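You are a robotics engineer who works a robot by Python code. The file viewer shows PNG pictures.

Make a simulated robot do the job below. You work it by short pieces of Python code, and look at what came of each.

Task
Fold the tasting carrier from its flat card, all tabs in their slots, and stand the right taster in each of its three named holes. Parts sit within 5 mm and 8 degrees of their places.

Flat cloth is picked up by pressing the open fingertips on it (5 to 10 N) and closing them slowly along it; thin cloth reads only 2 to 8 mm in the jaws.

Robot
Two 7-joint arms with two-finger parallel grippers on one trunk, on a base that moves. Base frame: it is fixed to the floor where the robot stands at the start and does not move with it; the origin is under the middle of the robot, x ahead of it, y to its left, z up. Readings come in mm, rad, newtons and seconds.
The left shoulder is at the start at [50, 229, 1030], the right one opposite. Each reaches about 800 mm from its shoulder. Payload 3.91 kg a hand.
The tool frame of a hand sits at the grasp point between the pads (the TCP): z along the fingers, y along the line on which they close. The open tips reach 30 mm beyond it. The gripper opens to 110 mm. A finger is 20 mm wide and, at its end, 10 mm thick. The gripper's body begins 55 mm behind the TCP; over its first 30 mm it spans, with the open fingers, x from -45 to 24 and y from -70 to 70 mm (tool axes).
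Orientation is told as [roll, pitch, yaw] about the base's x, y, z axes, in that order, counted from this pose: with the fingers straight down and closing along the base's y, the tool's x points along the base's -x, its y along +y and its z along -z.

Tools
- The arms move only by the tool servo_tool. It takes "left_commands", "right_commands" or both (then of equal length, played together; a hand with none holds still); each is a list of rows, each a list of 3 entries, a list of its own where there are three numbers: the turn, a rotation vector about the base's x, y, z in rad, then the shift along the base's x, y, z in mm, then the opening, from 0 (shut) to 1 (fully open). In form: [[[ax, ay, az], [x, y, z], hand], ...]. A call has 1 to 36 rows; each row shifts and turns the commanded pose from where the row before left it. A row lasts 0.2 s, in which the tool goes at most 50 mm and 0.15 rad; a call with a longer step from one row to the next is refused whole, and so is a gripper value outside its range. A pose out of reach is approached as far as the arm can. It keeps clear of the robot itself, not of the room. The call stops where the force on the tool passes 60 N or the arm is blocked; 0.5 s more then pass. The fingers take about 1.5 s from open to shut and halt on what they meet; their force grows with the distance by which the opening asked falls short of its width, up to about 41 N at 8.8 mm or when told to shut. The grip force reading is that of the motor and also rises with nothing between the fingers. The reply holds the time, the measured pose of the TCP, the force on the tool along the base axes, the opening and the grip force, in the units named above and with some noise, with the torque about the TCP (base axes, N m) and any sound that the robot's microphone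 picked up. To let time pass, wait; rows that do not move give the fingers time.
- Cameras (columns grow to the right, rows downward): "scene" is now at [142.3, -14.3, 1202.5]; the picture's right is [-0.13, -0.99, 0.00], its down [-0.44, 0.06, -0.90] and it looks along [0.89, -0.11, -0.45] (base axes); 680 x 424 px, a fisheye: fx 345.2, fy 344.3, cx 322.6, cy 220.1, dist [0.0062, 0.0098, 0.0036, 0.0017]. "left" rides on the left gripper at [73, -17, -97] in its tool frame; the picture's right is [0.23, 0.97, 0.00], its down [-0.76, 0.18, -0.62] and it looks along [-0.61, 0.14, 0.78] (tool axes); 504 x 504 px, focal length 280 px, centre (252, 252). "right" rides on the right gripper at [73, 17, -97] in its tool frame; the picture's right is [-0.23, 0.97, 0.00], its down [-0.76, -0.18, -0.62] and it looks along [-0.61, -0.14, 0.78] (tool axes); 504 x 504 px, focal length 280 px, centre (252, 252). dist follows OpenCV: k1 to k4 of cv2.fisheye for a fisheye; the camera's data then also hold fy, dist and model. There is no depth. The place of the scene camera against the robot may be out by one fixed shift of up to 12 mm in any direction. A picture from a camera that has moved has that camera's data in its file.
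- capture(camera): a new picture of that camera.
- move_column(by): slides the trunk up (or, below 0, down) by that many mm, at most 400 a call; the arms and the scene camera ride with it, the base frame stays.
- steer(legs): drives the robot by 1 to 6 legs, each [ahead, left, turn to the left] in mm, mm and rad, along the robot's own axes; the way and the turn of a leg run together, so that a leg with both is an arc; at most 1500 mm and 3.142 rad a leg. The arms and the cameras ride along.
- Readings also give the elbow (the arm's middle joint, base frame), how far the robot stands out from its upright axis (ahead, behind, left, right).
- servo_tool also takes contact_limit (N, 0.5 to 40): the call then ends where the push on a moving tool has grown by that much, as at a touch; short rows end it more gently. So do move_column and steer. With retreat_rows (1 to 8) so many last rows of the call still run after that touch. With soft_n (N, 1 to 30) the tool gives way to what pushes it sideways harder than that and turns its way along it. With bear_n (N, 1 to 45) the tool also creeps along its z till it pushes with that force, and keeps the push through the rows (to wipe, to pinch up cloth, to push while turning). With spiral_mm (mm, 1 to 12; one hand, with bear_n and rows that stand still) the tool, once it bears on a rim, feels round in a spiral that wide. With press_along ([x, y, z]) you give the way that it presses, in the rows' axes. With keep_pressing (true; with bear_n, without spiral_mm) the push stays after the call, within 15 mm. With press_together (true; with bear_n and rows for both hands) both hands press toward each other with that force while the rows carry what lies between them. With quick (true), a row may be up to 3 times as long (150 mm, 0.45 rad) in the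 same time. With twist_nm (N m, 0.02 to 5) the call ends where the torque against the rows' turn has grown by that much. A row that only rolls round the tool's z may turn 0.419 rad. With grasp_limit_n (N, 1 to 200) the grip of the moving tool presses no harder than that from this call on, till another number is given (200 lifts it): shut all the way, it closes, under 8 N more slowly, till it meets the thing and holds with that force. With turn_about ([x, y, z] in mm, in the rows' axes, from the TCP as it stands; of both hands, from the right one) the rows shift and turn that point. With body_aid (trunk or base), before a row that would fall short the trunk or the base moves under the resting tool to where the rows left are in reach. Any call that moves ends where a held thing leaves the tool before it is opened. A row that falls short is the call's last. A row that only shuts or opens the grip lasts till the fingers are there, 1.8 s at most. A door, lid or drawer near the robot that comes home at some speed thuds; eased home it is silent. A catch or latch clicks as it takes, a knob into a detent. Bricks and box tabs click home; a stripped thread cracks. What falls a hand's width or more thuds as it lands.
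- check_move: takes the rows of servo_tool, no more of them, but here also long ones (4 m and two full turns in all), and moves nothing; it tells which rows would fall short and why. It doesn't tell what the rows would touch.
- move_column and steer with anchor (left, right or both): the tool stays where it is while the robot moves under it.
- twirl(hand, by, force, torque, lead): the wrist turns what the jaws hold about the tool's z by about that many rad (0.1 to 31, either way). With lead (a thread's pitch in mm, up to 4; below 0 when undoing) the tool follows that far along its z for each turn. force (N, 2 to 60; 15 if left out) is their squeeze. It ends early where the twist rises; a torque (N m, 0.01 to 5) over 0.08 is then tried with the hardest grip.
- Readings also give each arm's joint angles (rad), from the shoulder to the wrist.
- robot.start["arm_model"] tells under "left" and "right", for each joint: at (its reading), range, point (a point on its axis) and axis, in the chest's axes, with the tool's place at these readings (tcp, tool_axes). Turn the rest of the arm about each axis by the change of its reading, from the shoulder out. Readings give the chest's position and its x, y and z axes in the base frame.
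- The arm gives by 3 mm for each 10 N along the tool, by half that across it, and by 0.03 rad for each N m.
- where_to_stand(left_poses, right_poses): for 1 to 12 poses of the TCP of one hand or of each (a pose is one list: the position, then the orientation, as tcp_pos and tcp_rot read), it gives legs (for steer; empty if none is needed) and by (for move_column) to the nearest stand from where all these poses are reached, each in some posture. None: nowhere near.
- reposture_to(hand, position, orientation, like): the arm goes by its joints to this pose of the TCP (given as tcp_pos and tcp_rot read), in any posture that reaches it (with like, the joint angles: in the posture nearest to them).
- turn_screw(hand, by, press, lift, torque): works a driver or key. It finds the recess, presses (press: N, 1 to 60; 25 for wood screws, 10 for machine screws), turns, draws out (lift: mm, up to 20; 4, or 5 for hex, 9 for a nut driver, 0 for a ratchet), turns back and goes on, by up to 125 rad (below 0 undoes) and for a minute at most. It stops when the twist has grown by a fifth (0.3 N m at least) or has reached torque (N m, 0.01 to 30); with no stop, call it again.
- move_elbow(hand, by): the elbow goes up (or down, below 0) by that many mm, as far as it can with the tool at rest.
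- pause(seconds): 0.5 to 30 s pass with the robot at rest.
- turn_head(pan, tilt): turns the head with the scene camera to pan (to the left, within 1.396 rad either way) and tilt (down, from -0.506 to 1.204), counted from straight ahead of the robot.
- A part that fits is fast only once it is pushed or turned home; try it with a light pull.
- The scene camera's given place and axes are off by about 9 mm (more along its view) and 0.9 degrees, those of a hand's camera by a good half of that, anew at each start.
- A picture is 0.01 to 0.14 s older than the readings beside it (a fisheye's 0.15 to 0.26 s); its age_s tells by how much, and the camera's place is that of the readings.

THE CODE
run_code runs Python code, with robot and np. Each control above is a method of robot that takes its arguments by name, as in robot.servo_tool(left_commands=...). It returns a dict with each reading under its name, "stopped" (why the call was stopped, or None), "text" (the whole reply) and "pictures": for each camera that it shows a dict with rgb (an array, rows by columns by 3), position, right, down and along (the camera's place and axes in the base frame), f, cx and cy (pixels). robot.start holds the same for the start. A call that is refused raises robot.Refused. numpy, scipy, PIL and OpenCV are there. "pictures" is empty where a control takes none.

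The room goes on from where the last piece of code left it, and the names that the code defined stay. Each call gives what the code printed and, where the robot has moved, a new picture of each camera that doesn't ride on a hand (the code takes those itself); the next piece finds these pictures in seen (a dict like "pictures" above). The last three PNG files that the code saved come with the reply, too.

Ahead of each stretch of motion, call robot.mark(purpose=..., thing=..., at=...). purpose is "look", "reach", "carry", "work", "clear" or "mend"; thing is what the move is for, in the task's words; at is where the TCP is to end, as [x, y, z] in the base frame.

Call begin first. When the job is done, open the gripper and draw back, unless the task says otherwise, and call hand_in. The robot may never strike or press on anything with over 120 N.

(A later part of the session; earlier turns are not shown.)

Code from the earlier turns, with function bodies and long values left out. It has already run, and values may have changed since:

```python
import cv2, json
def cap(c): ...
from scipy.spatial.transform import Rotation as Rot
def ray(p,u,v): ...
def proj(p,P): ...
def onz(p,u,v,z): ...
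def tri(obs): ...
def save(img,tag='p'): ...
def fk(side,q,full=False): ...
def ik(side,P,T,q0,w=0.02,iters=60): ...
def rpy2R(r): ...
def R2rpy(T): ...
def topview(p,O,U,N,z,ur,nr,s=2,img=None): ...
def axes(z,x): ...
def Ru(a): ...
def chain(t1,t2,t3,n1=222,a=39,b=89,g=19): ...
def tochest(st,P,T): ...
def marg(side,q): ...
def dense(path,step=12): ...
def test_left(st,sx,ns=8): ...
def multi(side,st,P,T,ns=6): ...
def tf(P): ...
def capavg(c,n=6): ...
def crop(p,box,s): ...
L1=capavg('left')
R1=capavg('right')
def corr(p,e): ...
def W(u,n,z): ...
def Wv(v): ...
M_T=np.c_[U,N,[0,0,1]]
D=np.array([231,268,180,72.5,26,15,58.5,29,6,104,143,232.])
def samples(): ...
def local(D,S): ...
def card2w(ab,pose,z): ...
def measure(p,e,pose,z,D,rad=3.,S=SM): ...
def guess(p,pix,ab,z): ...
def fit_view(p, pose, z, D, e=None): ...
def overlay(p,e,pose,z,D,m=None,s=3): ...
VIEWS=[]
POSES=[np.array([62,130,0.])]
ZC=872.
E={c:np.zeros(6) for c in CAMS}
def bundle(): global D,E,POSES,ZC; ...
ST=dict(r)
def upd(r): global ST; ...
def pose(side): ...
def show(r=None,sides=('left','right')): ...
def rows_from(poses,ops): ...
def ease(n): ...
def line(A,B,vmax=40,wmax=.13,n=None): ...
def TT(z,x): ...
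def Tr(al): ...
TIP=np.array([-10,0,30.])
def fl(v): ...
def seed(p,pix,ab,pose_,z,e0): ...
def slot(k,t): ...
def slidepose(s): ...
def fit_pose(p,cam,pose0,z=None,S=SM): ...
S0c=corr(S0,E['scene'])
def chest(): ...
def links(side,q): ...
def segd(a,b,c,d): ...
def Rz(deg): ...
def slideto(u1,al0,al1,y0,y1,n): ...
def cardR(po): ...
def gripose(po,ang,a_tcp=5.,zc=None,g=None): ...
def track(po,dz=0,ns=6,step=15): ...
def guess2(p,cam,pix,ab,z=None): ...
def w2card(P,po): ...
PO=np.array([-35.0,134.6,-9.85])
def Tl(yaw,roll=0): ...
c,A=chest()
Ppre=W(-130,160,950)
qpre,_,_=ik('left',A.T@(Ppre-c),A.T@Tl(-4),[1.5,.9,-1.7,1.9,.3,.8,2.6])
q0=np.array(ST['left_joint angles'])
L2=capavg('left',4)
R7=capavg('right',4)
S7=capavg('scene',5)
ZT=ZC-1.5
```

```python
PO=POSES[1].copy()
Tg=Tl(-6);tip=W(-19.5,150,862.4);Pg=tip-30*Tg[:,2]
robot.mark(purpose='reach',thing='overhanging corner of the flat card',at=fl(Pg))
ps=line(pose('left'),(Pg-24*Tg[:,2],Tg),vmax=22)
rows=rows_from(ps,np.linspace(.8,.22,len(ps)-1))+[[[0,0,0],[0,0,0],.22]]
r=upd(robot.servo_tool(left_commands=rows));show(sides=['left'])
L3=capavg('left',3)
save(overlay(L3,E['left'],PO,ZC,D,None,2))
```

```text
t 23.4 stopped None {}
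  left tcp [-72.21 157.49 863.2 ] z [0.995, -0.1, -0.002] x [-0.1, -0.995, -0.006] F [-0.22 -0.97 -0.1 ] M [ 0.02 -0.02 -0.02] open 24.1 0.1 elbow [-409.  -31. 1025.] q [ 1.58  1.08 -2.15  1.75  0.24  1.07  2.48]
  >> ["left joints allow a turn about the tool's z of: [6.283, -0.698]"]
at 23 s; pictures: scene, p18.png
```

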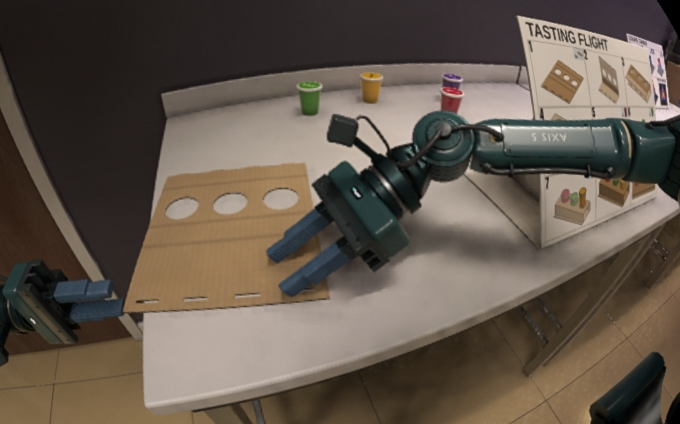

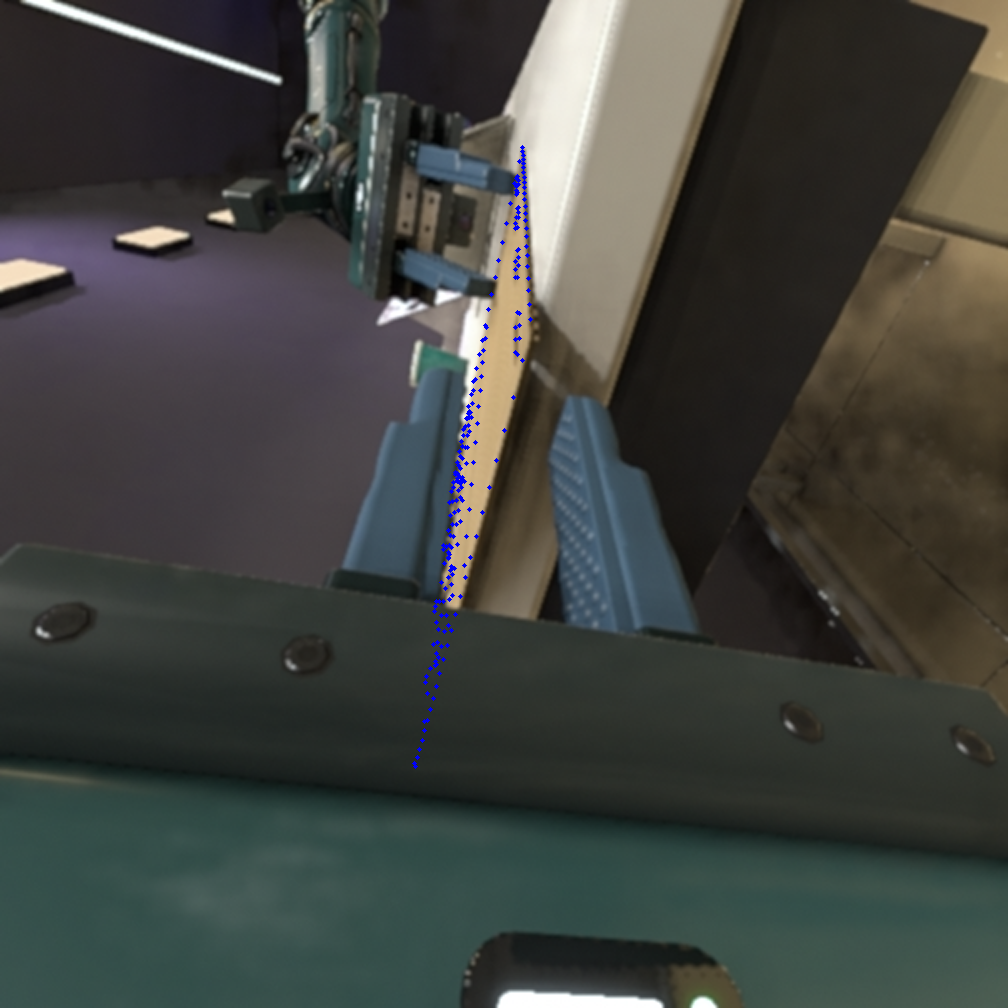

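```python
Z3=[0,0,0]
ps=line(pose('left'),(Pg,Tg),n=6)
r=upd(robot.servo_tool(left_commands=rows_from(ps,np.linspace(.2,.12,6)),contact_limit=4));print(r['stopped'])
if r['stopped'] is None:
    r=upd(robot.servo_tool(left_commands=[[Z3,Z3,0.]]+[[Z3,Z3,0.]]*2))
show()
L4=capavg('left',3);save(crop(L4,(100,50,400,350),3.5))
```

```text
None
t 26.8 stopped None {}
  left tcp [-49.39 152.41 861.4 ] z [0.994, -0.111, -0.001] x [-0.111, -0.994, -0.003] F [ 0.19  1.29 -0.1 ] M [-0.03  0.07 -0.01] open 1.9 41.4 elbow [-402.  -21. 1021.] q [ 1.56  1.05 -2.13  1.77  0.26  1.02  2.47]
  right tcp [168.76 137.64 886.2 ] z [-0.845, -0.052, -0.532] x [-0.53, -0.043, 0.847] F [ 0.86  1.26 11.9 ] M [0.18 0.22 0.04] open 39.9 0.0 elbow [ 571.  -22. 1049.] q [ 1.69  1.02 -1.87  2.06 -0.71  0.66 -1.15]
  >> ["left joints allow a turn about the tool's z of: [6.283, -0.698]"]
at 27 s; pictures: scene, p19.png
```

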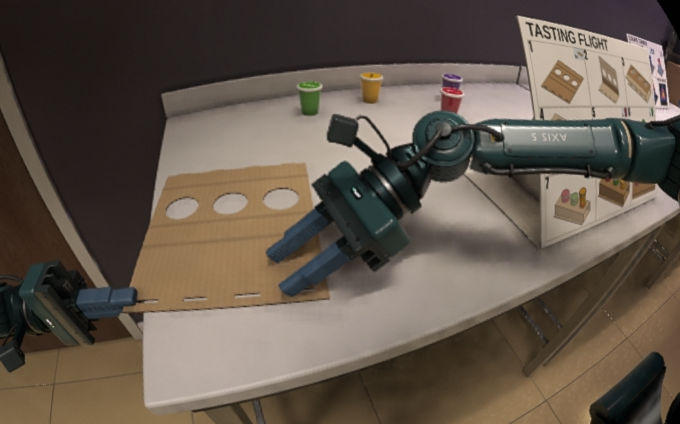

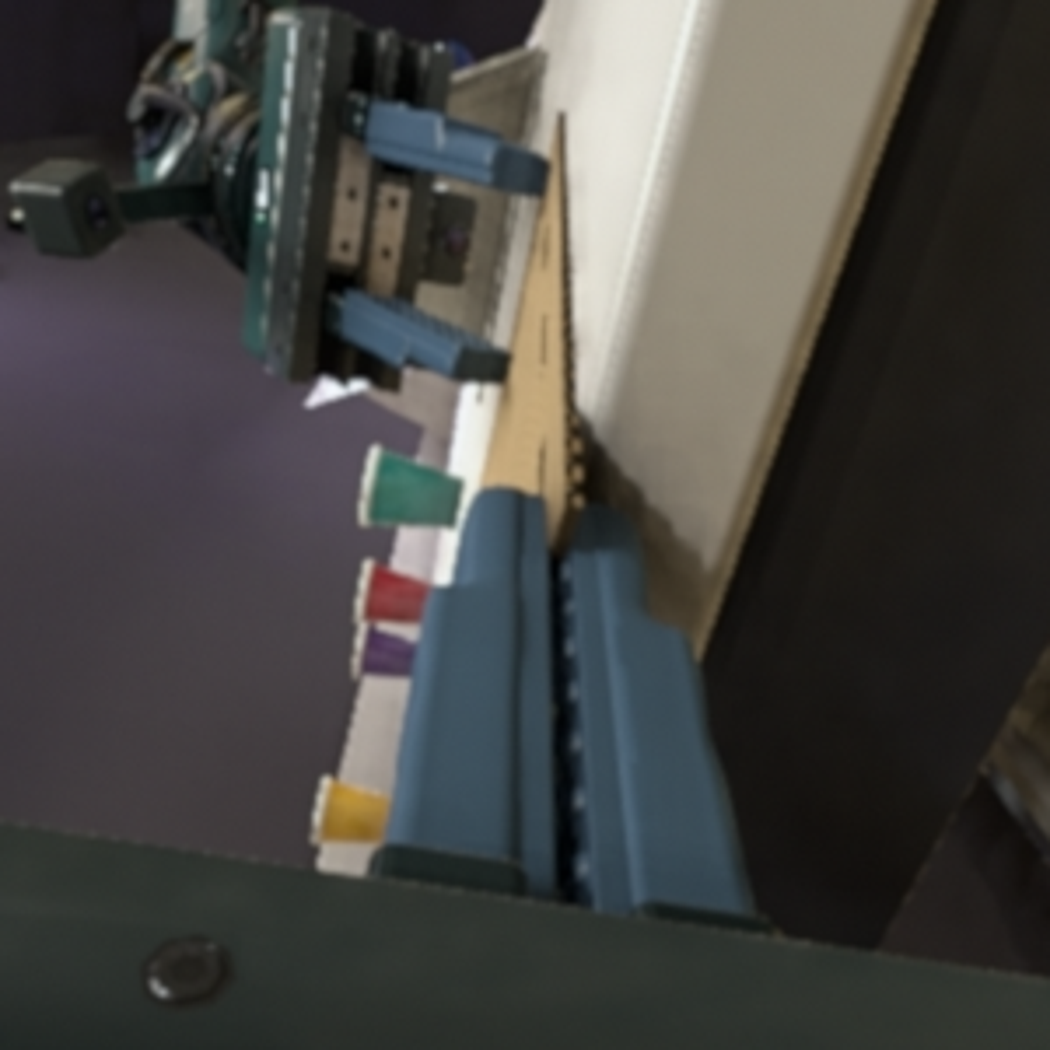

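```python
R8=capavg('right',3);S8=capavg('scene',3)
pa=fit_pose(R8,'right',PO)[0];pb=fit_pose(S8,'scene',PO)[0];print(pa,pb)
PO=(pa+pb)/2
PT=np.array([-69,85,-3.])
Pl,Tl_=pose('left');lc=w2card(Pl,PO)
Pl1=card2w(lc[None,:2],PT,Pl[2]+.2)[0];Tl1=Rz(PT[2]-PO[2])@Tl_
lp=[(Pl,Tl_)]*2+line((Pl,Tl_),(Pl1,Tl1),n=7)
Pn,Tn=pose('right');T1=Rz(PT[2])@Tr(34);cp=card2w(np.array([[D[0]-13,57.7]]),PT,ZC)[0]
rp=[(Pn,Tn),(Pn+[0,0,5],Tn)]+line((Pn+[0,0,9],Tn),(cp-T1@TIP+[0,0,9],T1),n=7)
robot.mark(purpose='mend',thing='draw the flat card square and over the table edge',at=fl(Pl1))
r=upd(robot.servo_tool(left_commands=rows_from(lp,[0]*99),right_commands=rows_from(rp,[.364]*99)));show()
R9=capavg('right',3);S9=capavg('scene',3)
pa=fit_pose(R9,'right',PT);pb=fit_pose(S9,'scene',PT);print(pa,pb)
save(overlay(R9,E['right'],pa[0],ZC,D,None,2))
```

```text
[-37.56 134.55 -10.  ] [-37.41 135.18  -9.96]
t 29.1 stopped None {}
  left tcp [-83.64 100.67 862.7 ] z [1.0, 0.014, -0.001] x [0.014, -1.0, 0.003] F [0.05 0.13 0.  ] M [ 0.03 -0.03 -0.06] open 1.9 41.1 elbow [-441.  -94. 1022.] q [ 1.56  1.31 -2.17  2.    0.2   0.91  2.43]
  right tcp [169.33 127.72 891.6 ] z [-0.82, 0.03, -0.572] x [-0.57, 0.041, 0.82] F [1.   0.22 0.7 ] M [-0.01 -0.    0.02] open 40.3 0.1 elbow [ 578.  -33. 1068.] q [ 1.8   1.05 -1.97  2.17 -0.85  0.56 -0.9 ]
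  >> ["left joints allow a turn about the tool's z of: [5.76, -0.698]", "right joints allow a turn about the tool's z of: [4.538, -2.269]"]
(array([-68.62,  85.48,  -3.  ]), 96, np.float64(0.3876107010884666)) (array([-68.23,  85.88,  -2.96]), 167, np.float64(0.1099706830762193))
at 29 s; pictures: scene, p20.png
```

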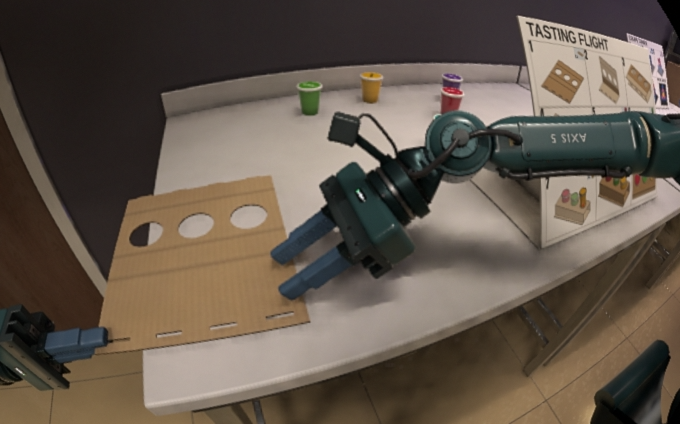

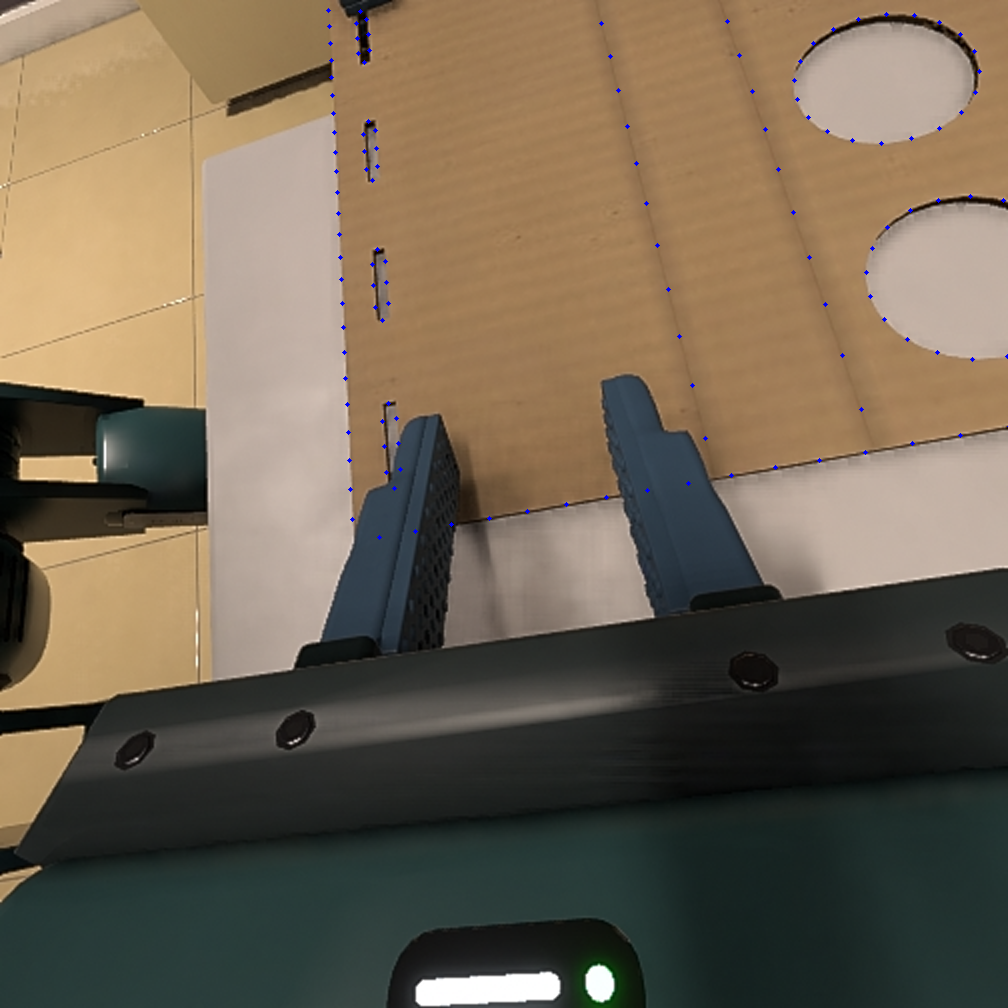

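```python
PO=(pa[0]+pb[0])/2
Pn,Tn=pose('right');T1=Rz(PO[2])@Tr(34);cp=card2w(np.array([[D[0]-13,57.7]]),PO,ZC)[0]
print(w2card(Pn+Tn@TIP,PO))
robot.mark(purpose='work',thing='hold the floor panel of the carrier down',at=fl(cp-T1@TIP))
r=upd(robot.servo_tool(right_commands=rows_from(line((Pn,Tn),(cp-T1@TIP+[0,0,1.0],T1),n=2),[.364]*9)))
r=upd(robot.servo_tool(right_commands=[[Z3,Z3,.364]]*6,bear_n=20,press_along=[0,0,-1]));show()
Pn,Tn=pose('right')
for y in(-25,25):print('finger on card',w2card(Pn+Tn@np.array([-10,y,30]),PO))
```

```text
[216.35  53.86   4.04]
t 31.4 stopped None {}
  left tcp [-83.62 100.13 862.7 ] z [1.0, 0.016, -0.001] x [0.016, -1.0, 0.003] F [ 0.8  0.9 -0.1] M [ 0.02 -0.01  0.08] open 1.9 41.0 elbow [-441.  -94. 1022.] q [ 1.56  1.31 -2.17  2.    0.2   0.91  2.43]
  right tcp [169.12 131.89 886.3 ] z [-0.837, 0.051, -0.545] x [-0.545, 0.026, 0.838] F [-0.52 -0.56 19.3 ] M [-0.2   0.39  0.  ] open 40.1 0.0 elbow [ 578.  -33. 1057.] q [ 1.76  1.06 -1.94  2.15 -0.84  0.53 -0.96]
  >> ["right joints allow a turn about the tool's z of: [4.712, -2.269]"]
finger on card [215.01  33.74  -0.8 ]
finger on card [215.25  83.74  -0.5 ]
at 31 s; pictures: scene
```

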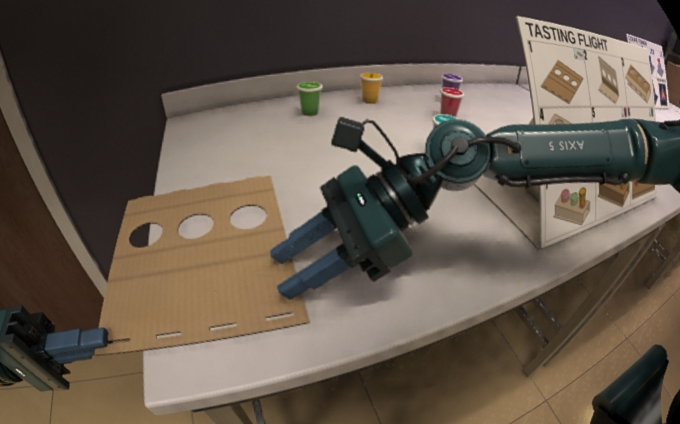

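```python
G1=18.6;A1=D[10]-D[9];B1=D[11]-D[10];ZM=861.4
Pg,Tg=gripose(PO,(0,0,0),a_tcp=4.,zc=ZM+.3)
print(tf(Pg),tf(Pg+30*Tg[:,2]))
ps=line(pose('left'),(Pg,Tg),vmax=35)
rows=[[Z3,Z3,.2]]+rows_from(ps,[.2]*99)+[[Z3,Z3,.2]]
print(robot.check_move(left_commands=rows)['text'])
robot.mark(purpose='reach',thing='tabbed flap of the carrier',at=fl(Pg))
r=upd(robot.servo_tool(left_commands=rows));show()
L5=capavg('left',4);R10=capavg('right',4);S10=capavg('scene',5)
pa=fit_pose(R10,'right',PO);pb=fit_pose(S10,'scene',PO);print(pa,pb)
print('tcp on card',w2card(pose('left')[0],pa[0]),w2card(pose('left')[0],pb[0]))
save(overlay(L5,E['left'],PO,ZC,D,None,2));save(crop(S10,(60,150,240,280),7))
```

```text
[-51.56 332.68 861.7 ] [-21.6  331.12 861.7 ]
every row is in reach
t 35.0 stopped None {}
  left tcp [-50.92 333.35 860.6 ] z [0.999, -0.051, -0.001] x [-0.051, -0.999, -0.008] F [-0.27 -0.12 -0.4 ] M [-0.02  0.   -0.01] open 21.8 0.1 elbow [-293.   73.  986.] q [ 1.42  0.56 -1.98  0.85  0.34  1.38  2.68]
  right tcp [169.2  131.71 886.3 ] z [-0.836, 0.049, -0.547] x [-0.546, 0.024, 0.837] F [-0.33 -0.25 18.5 ] M [-0.19  0.42  0.01] open 40.1 0.0 elbow [ 578.  -33. 1057.] q [ 1.76  1.06 -1.94  2.16 -0.84  0.53 -0.95]
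  >> ["left joints allow a turn about the tool's z of: [6.109, -0.349]"]
(array([-68.41,  83.51,  -2.83]), 107, np.float64(0.3562298253047596)) (array([-68.8 ,  84.65,  -2.86]), 167, np.float64(0.1324365041417698))
tcp on card [  5.13 250.4   -1.61] [  5.44 249.28  -1.61]
at 35 s; pictures: scene, p21.png, p22.png
```

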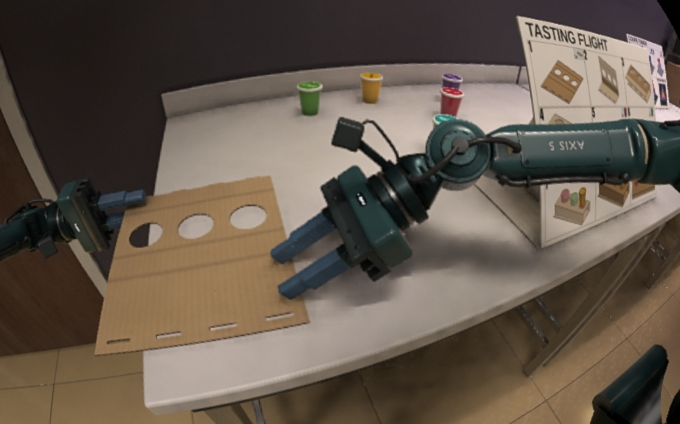

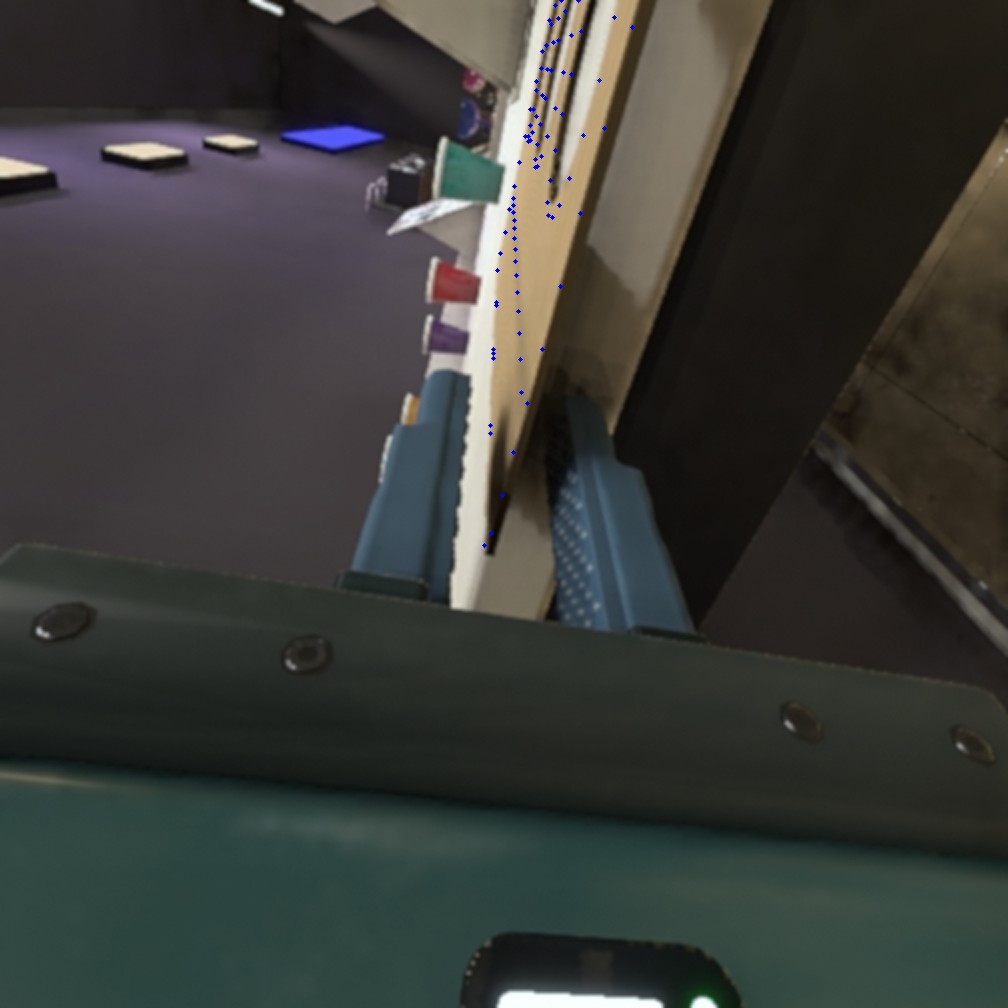

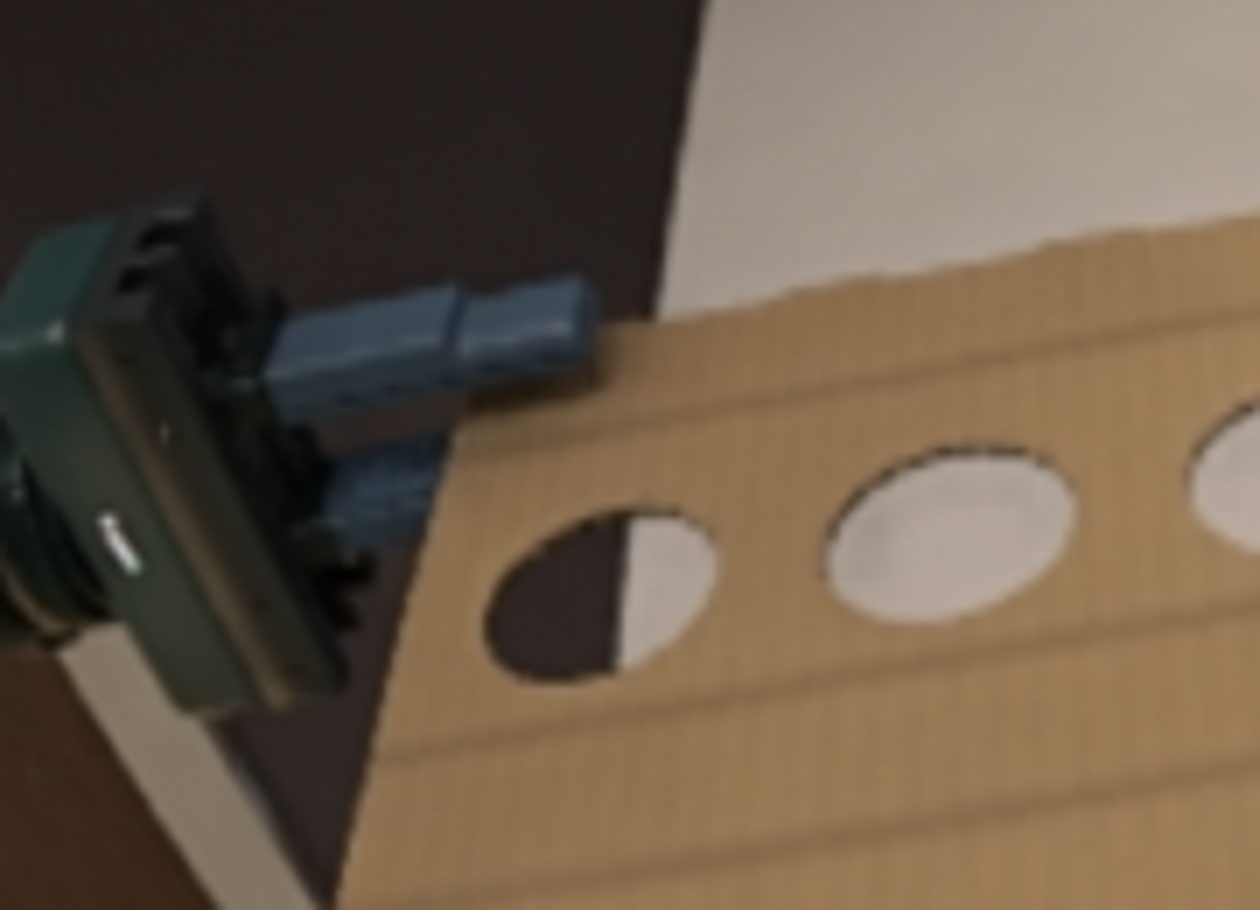

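```python
POSES.append((pa[0]+pb[0])/2)
for cam,p in(('right',R10),('scene',S10)):
    m,e,res=fit_view(p,POSES[2],ZC,D,E[cam]);VIEWS.append(dict(cam=cam,p=p,m=m,ep=2))
EXTRA=[lambda d,z,e,po:(z-862.4)/.4]
bundle();PO=POSES[2].copy()
A1=D[10]-D[9];B1=D[11]-D[10]
Pg,Tg=gripose(PO,(0,0,0),a_tcp=5.,zc=ZM+.3)
ps=line(pose('left'),(Pg,Tg),n=1)
r=upd(robot.servo_tool(left_commands=rows_from(ps,[.1])+[[Z3,Z3,0.]]*3));show()
print('tcp on card',w2card(pose('left')[0],PO))
```

```text
D [229.55 266.   176.84  71.93  24.78  13.63  57.91  27.87   4.5  101.67 140.66 228.92] 
ZC 862.3 +- 0.4 
E {'scene': array([-0.64,  9.88, 26.33,  0.15, -0.27,  0.09]), 'left': array([-1.05,  1.69,  1.85,  0.24, -0.17,  0.07]), 'right': array([-5.48, -1.11, -3.04, -0.27,  0.16, -0.27])} 
poses [[ 65.62 135.49   0.27]
 [-37.79 134.08  -9.85]
 [-68.83  83.64  -2.84]] +- [0.7  0.87 0.12 0.84 1.   0.15 0.93 1.13 0.16] rms 0.23539421687539464
t 36.0 stopped None {}
  left tcp [-52.   330.36 861.3 ] z [0.999, -0.052, -0.001] x [-0.052, -0.999, 0.0] F [-0.5  -0.11 -0.3 ] M [ 0.04 -0.    0.02] open 1.7 40.7 elbow [-295.   75.  989.] q [ 1.43  0.58 -1.99  0.88  0.33  1.37  2.68]
  right tcp [169.2  131.71 886.3 ] z [-0.836, 0.049, -0.547] x [-0.546, 0.024, 0.837] F [-1.18 -0.3  20.  ] M [-0.22  0.4  -0.03] open 40.1 0.1 elbow [ 578.  -33. 1057.] q [ 1.76  1.06 -1.94  2.16 -0.84  0.53 -0.95]
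  >> ["left joints allow a turn about the tool's z of: [6.109, -0.349]"]
tcp on card [  4.57 247.24  -0.96]
at 36 s; pictures: scene
```

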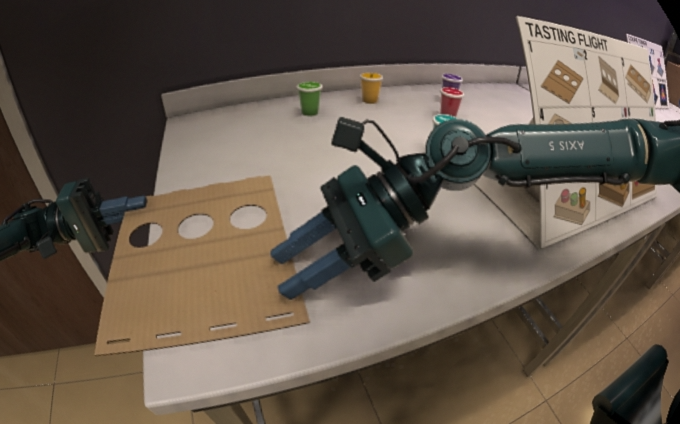

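```python
G1=247.3-D[11];ZM=861.35
def gp(a): return gripose(PO,a,a_tcp=4.6,zc=ZM)
def foldposes(way,step=7.5):
    out=[np.array(way[0],float)]
    for a,b in zip(way[:-1],way[1:]):
        a=np.array(a,float);b=np.array(b,float);k=int(np.ceil(max(abs(b-a).max(),abs((b-a).sum()))/step))
        out+=[a+(b-a)*(i+1)/k for i in range(k)]
    return [gp(a) for a in out]
full=[(0,0,0),(10,14,4),(30,20,8),(90,20,10),(90,75,15),(90,75,100),(90,90,90)]
fp=foldposes(full,10);print(len(fp),robot.check_move(left_commands=rows_from(fp,[0]*99))['text'])
fp=foldposes([(0,0,0),(2,4,1),(10,14,4),(30,20,8)],6)
robot.mark(purpose='work',thing='fold the carrier: back wall up',at=fl(gp((90,20,10))[0]))
r=upd(robot.servo_tool(left_commands=rows_from(fp,[0]*99)+[[Z3,Z3,0]]*3));show()
def err(a):
    P,T=pose('left');Pd,Td=gp(a);print('left off plan',M_T.T@(P-Pd),np.degrees(M_T.T@Rot.from_matrix(T@Td.T).as_rotvec()))
err((30,20,8))
def panels(po,ang,zm=None):
    # outline points of the folded card
    zm=ZM if zm is None else zm;t=np.radians(np.cumsum(ang));pts=[(0,0),(D[9],0)]
    for Ln,th in zip((A1,B1,D[1]-D[11]),t):pts.append((pts[-1][0]+Ln*np.cos(th),pts[-1][1]+Ln*np.sin(th)))
    return [[card2w(np.array([[a,b]]),po,zm+z)[0] for b,z in pts] for a in(0,D[0])]
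def over3(p,cam,po,ang,s=2,box=None):
    im=cv2.resize(p['rgb'],None,fx=s,fy=s,interpolation=cv2.INTER_CUBIC);Lf,Rt=panels(po,ang);q=corr(p,E[cam])
    segs=list(zip(Lf[:-1],Lf[1:]))+list(zip(Rt[:-1],Rt[1:]))+list(zip(Lf,Rt))
    for a,b in segs:
        k=max(3,int(np.linalg.norm(a-b)/8));X=a+(b-a)*np.linspace(0,1,k)[:,None];X=X[(X-q['position'])@q['along']>10]
        if len(X):
            for x,y in proj(q,X):
                if abs(x)<3000 and abs(y)<3000:cv2.circle(im,(int((x+.5)*s),int((y+.5)*s)),2,(0,0,255),-1)
    return im if box is None else im[int(box[1]*s):int(box[3]*s),int(box[0]*s):int(box[2]*s)]
save(over3(capavg('scene',3),'scene',PO,(30,20,8),3,(0,50,420,400)));save(over3(capavg('right',3),'right',PO,(30,20,8)))
```

```text
31 every row is in reach
t 38.9 stopped None {}
  left tcp [-53.99 284.07 964.2 ] z [0.999, -0.05, 0.0] x [-0.027, -0.532, -0.846] F [-1.98  1.75  1.4 ] M [-0.12  0.14 -0.02] open 1.7 41.3 elbow [-365.   27. 1032.] q [ 1.61  0.86 -1.84  1.35  0.18  1.14  1.89]
  right tcp [169.47 131.61 886.3 ] z [-0.836, 0.049, -0.547] x [-0.546, 0.025, 0.837] F [-0.39  0.38 19.3 ] M [-0.17  0.4   0.05] open 40.3 0.1 elbow [ 574.  -30. 1054.] q [ 1.77  1.06 -1.94  2.16 -0.83  0.55 -0.94]
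  >> ["left joints allow a turn about the tool's z of: [5.585, -1.396]"]
left off plan [ 0.23 -1.01  0.16] [-0.19  0.   -0.05]
at 39 s; pictures: scene, p23.png, p24.png
```

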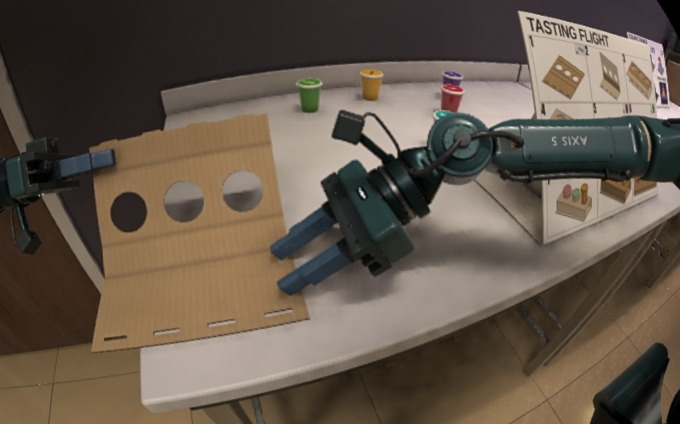

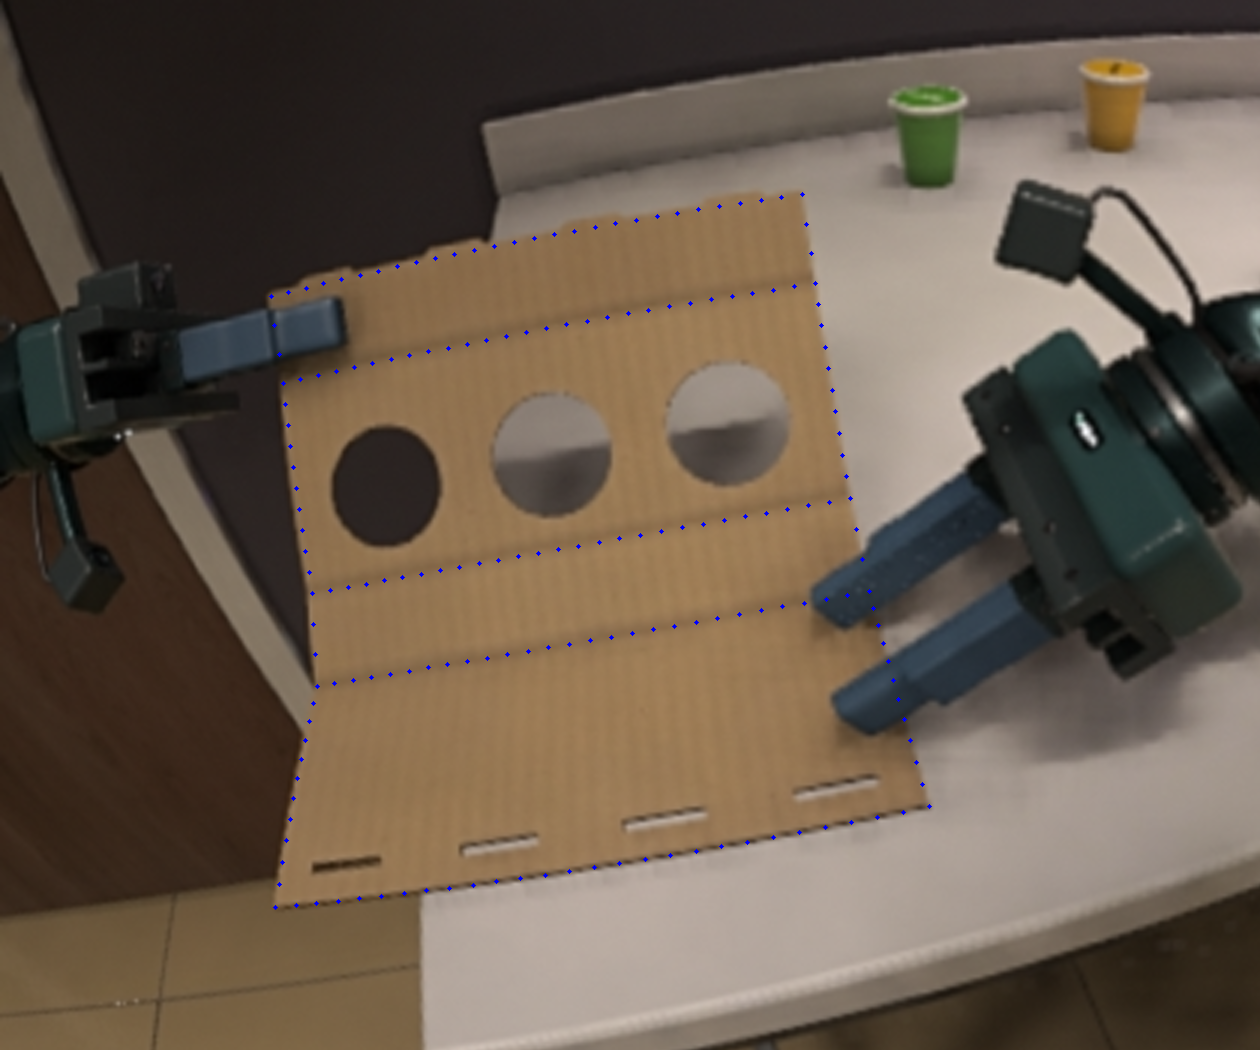

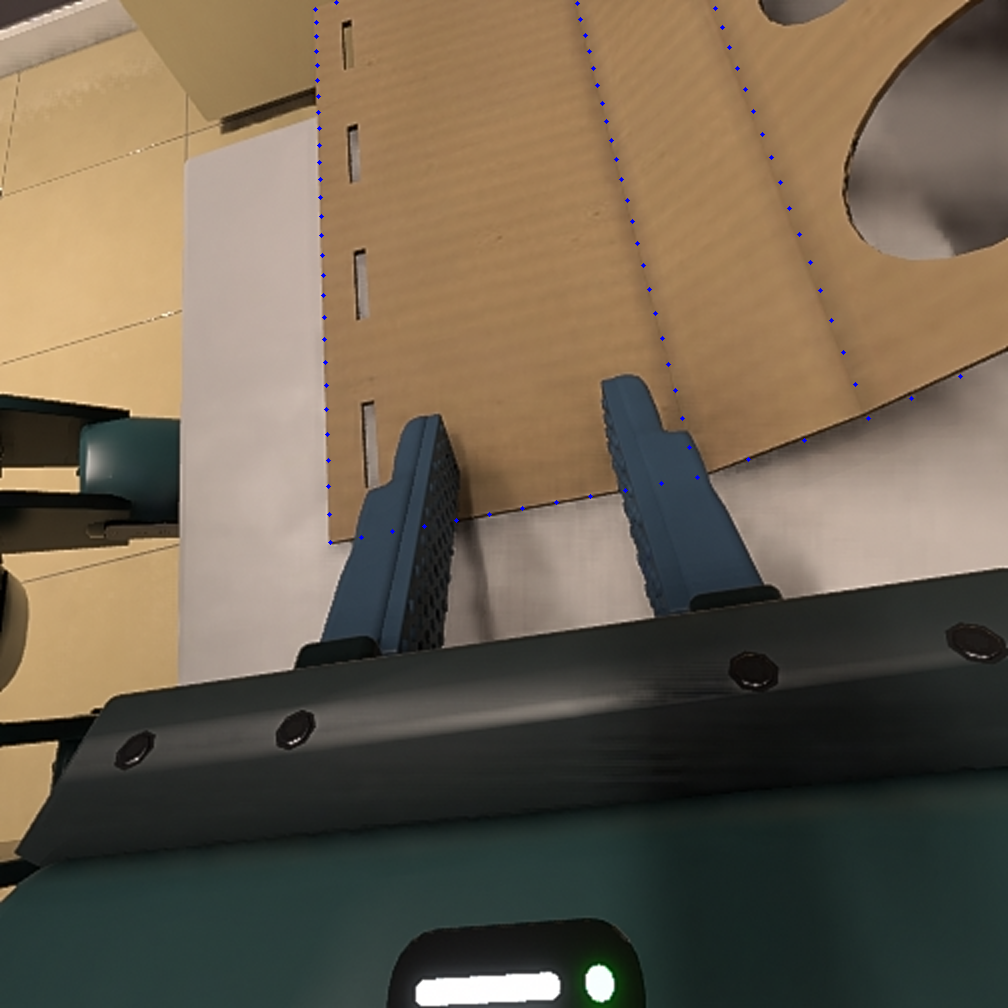

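```python
cur=(30,20,8)
def fold(way,step=7.5,still=3,**kw):
    global cur
    fp=foldposes([cur]+way,step)
    r=upd(robot.servo_tool(left_commands=rows_from(fp,[0]*99)+[[Z3,Z3,0]]*still,**kw));cur=way[-1];show();err(cur)
    return r
def look2():
    global Sx,Rx
    Sx=capavg('scene',3);Rx=capavg('right',3)
    save(over3(Sx,'scene',PO,cur,3,(0,30,420,400)));save(over3(Rx,'right',PO,cur))
fold([(60,26,9),(100,28,10)]);look2()
```

```text
t 41.8 stopped None {}
  left tcp [-62.43 110.3  983.7 ] z [0.999, -0.046, -0.001] x [0.034, 0.737, -0.675] F [ 1.54  0.47 -0.4 ] M [-0.13 -0.01  0.21] open 1.7 41.1 elbow [-444. -109. 1018.] q [ 1.44  1.37 -1.58  2.12 -0.01  0.87  0.6 ]
  right tcp [169.51 130.53 885.3 ] z [-0.836, 0.046, -0.547] x [-0.546, 0.026, 0.837] F [-0.92 -1.61 19.8 ] M [-0.16  0.41 -0.01] open 39.7 0.1 elbow [ 574.  -30. 1054.] q [ 1.77  1.06 -1.94  2.16 -0.83  0.54 -0.94]
  >> ["left joints allow a turn about the tool's z of: [4.712, -2.618]"]
left off plan [0.47 0.02 2.11] [-0.45  0.06  0.18]
at 42 s; pictures: scene, p25.png, p26.png
```

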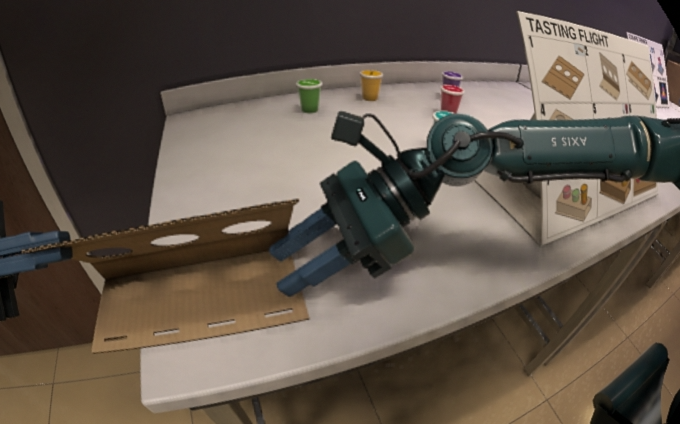

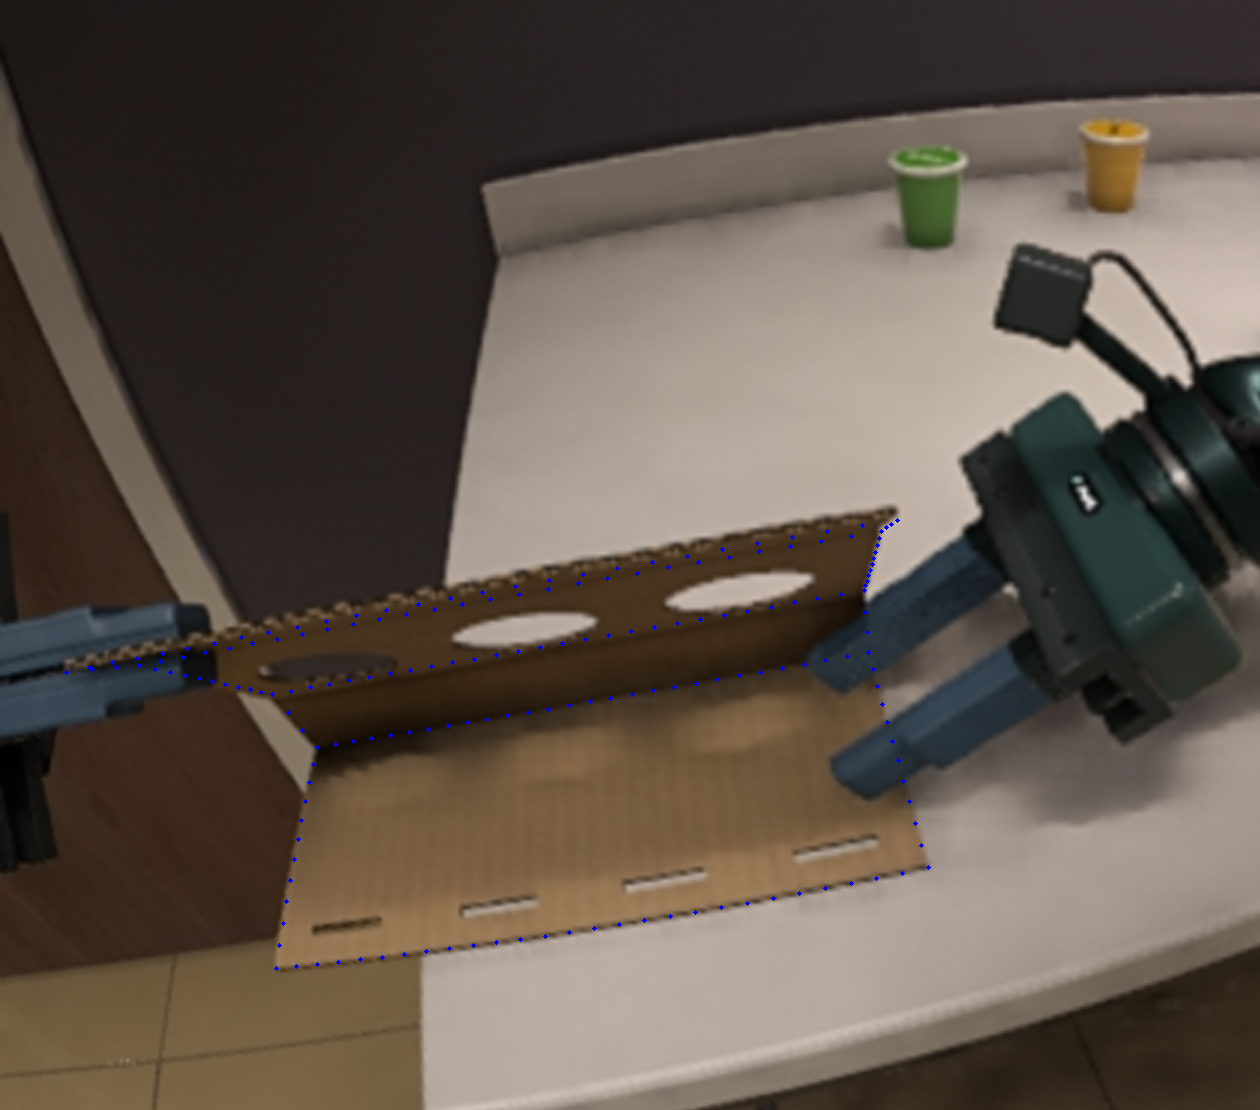

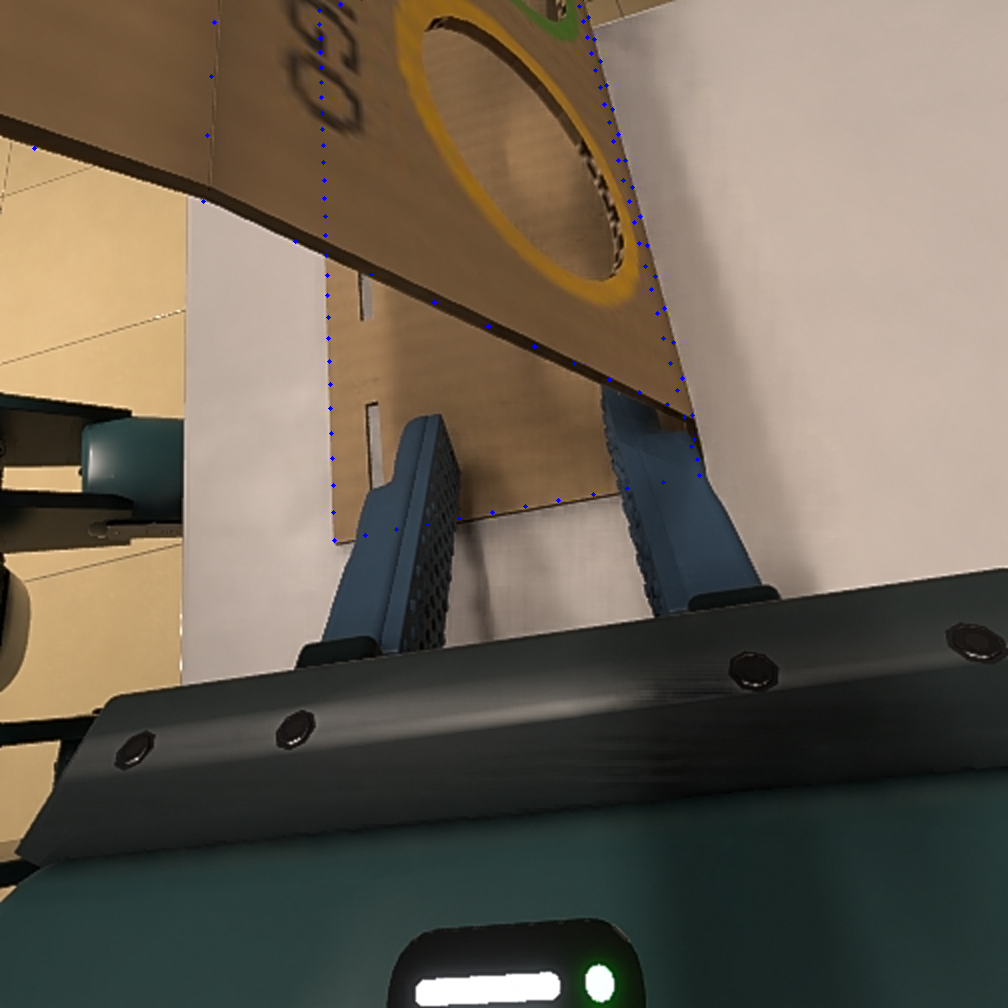

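```python
robot.mark(purpose='work',thing='fold the carrier: top over, tabbed wall down',at=fl(gp((90,78,102))[0]))
fold([(94,72,18),(90,75,60),(90,78,102)]);look2()
Lx=capavg('left',3);save(over3(Lx,'left',PO,cur))
```

```text
t 46.3 stopped None {}
  left tcp [-63.26  99.11 901.3 ] z [0.998, -0.055, 0.0] x [-0.0, 0.001, 1.0] F [ 0.58 -2.04  1.5 ] M [-0.06  0.24 -0.29] open 1.7 40.9 elbow [-439. -111.  983.] q [ 0.99  1.33 -1.39  2.06 -0.08  0.89 -1.92]
  right tcp [168.39 133.54 885.9 ] z [-0.835, 0.049, -0.548] x [-0.547, 0.025, 0.837] F [ 0.61 -0.39 18.  ] M [-0.24  0.36  0.  ] open 40.3 0.0 elbow [ 578.  -35. 1061.] q [ 1.76  1.06 -1.94  2.16 -0.84  0.53 -0.95]
  >> ["left joints allow a turn about the tool's z of: [1.222, -5.236]"]
left off plan [0.21 0.37 1.  ] [-0.05 -0.01 -0.31]
at 46 s; pictures: scene, p27.png, p28.png, p29.png
```

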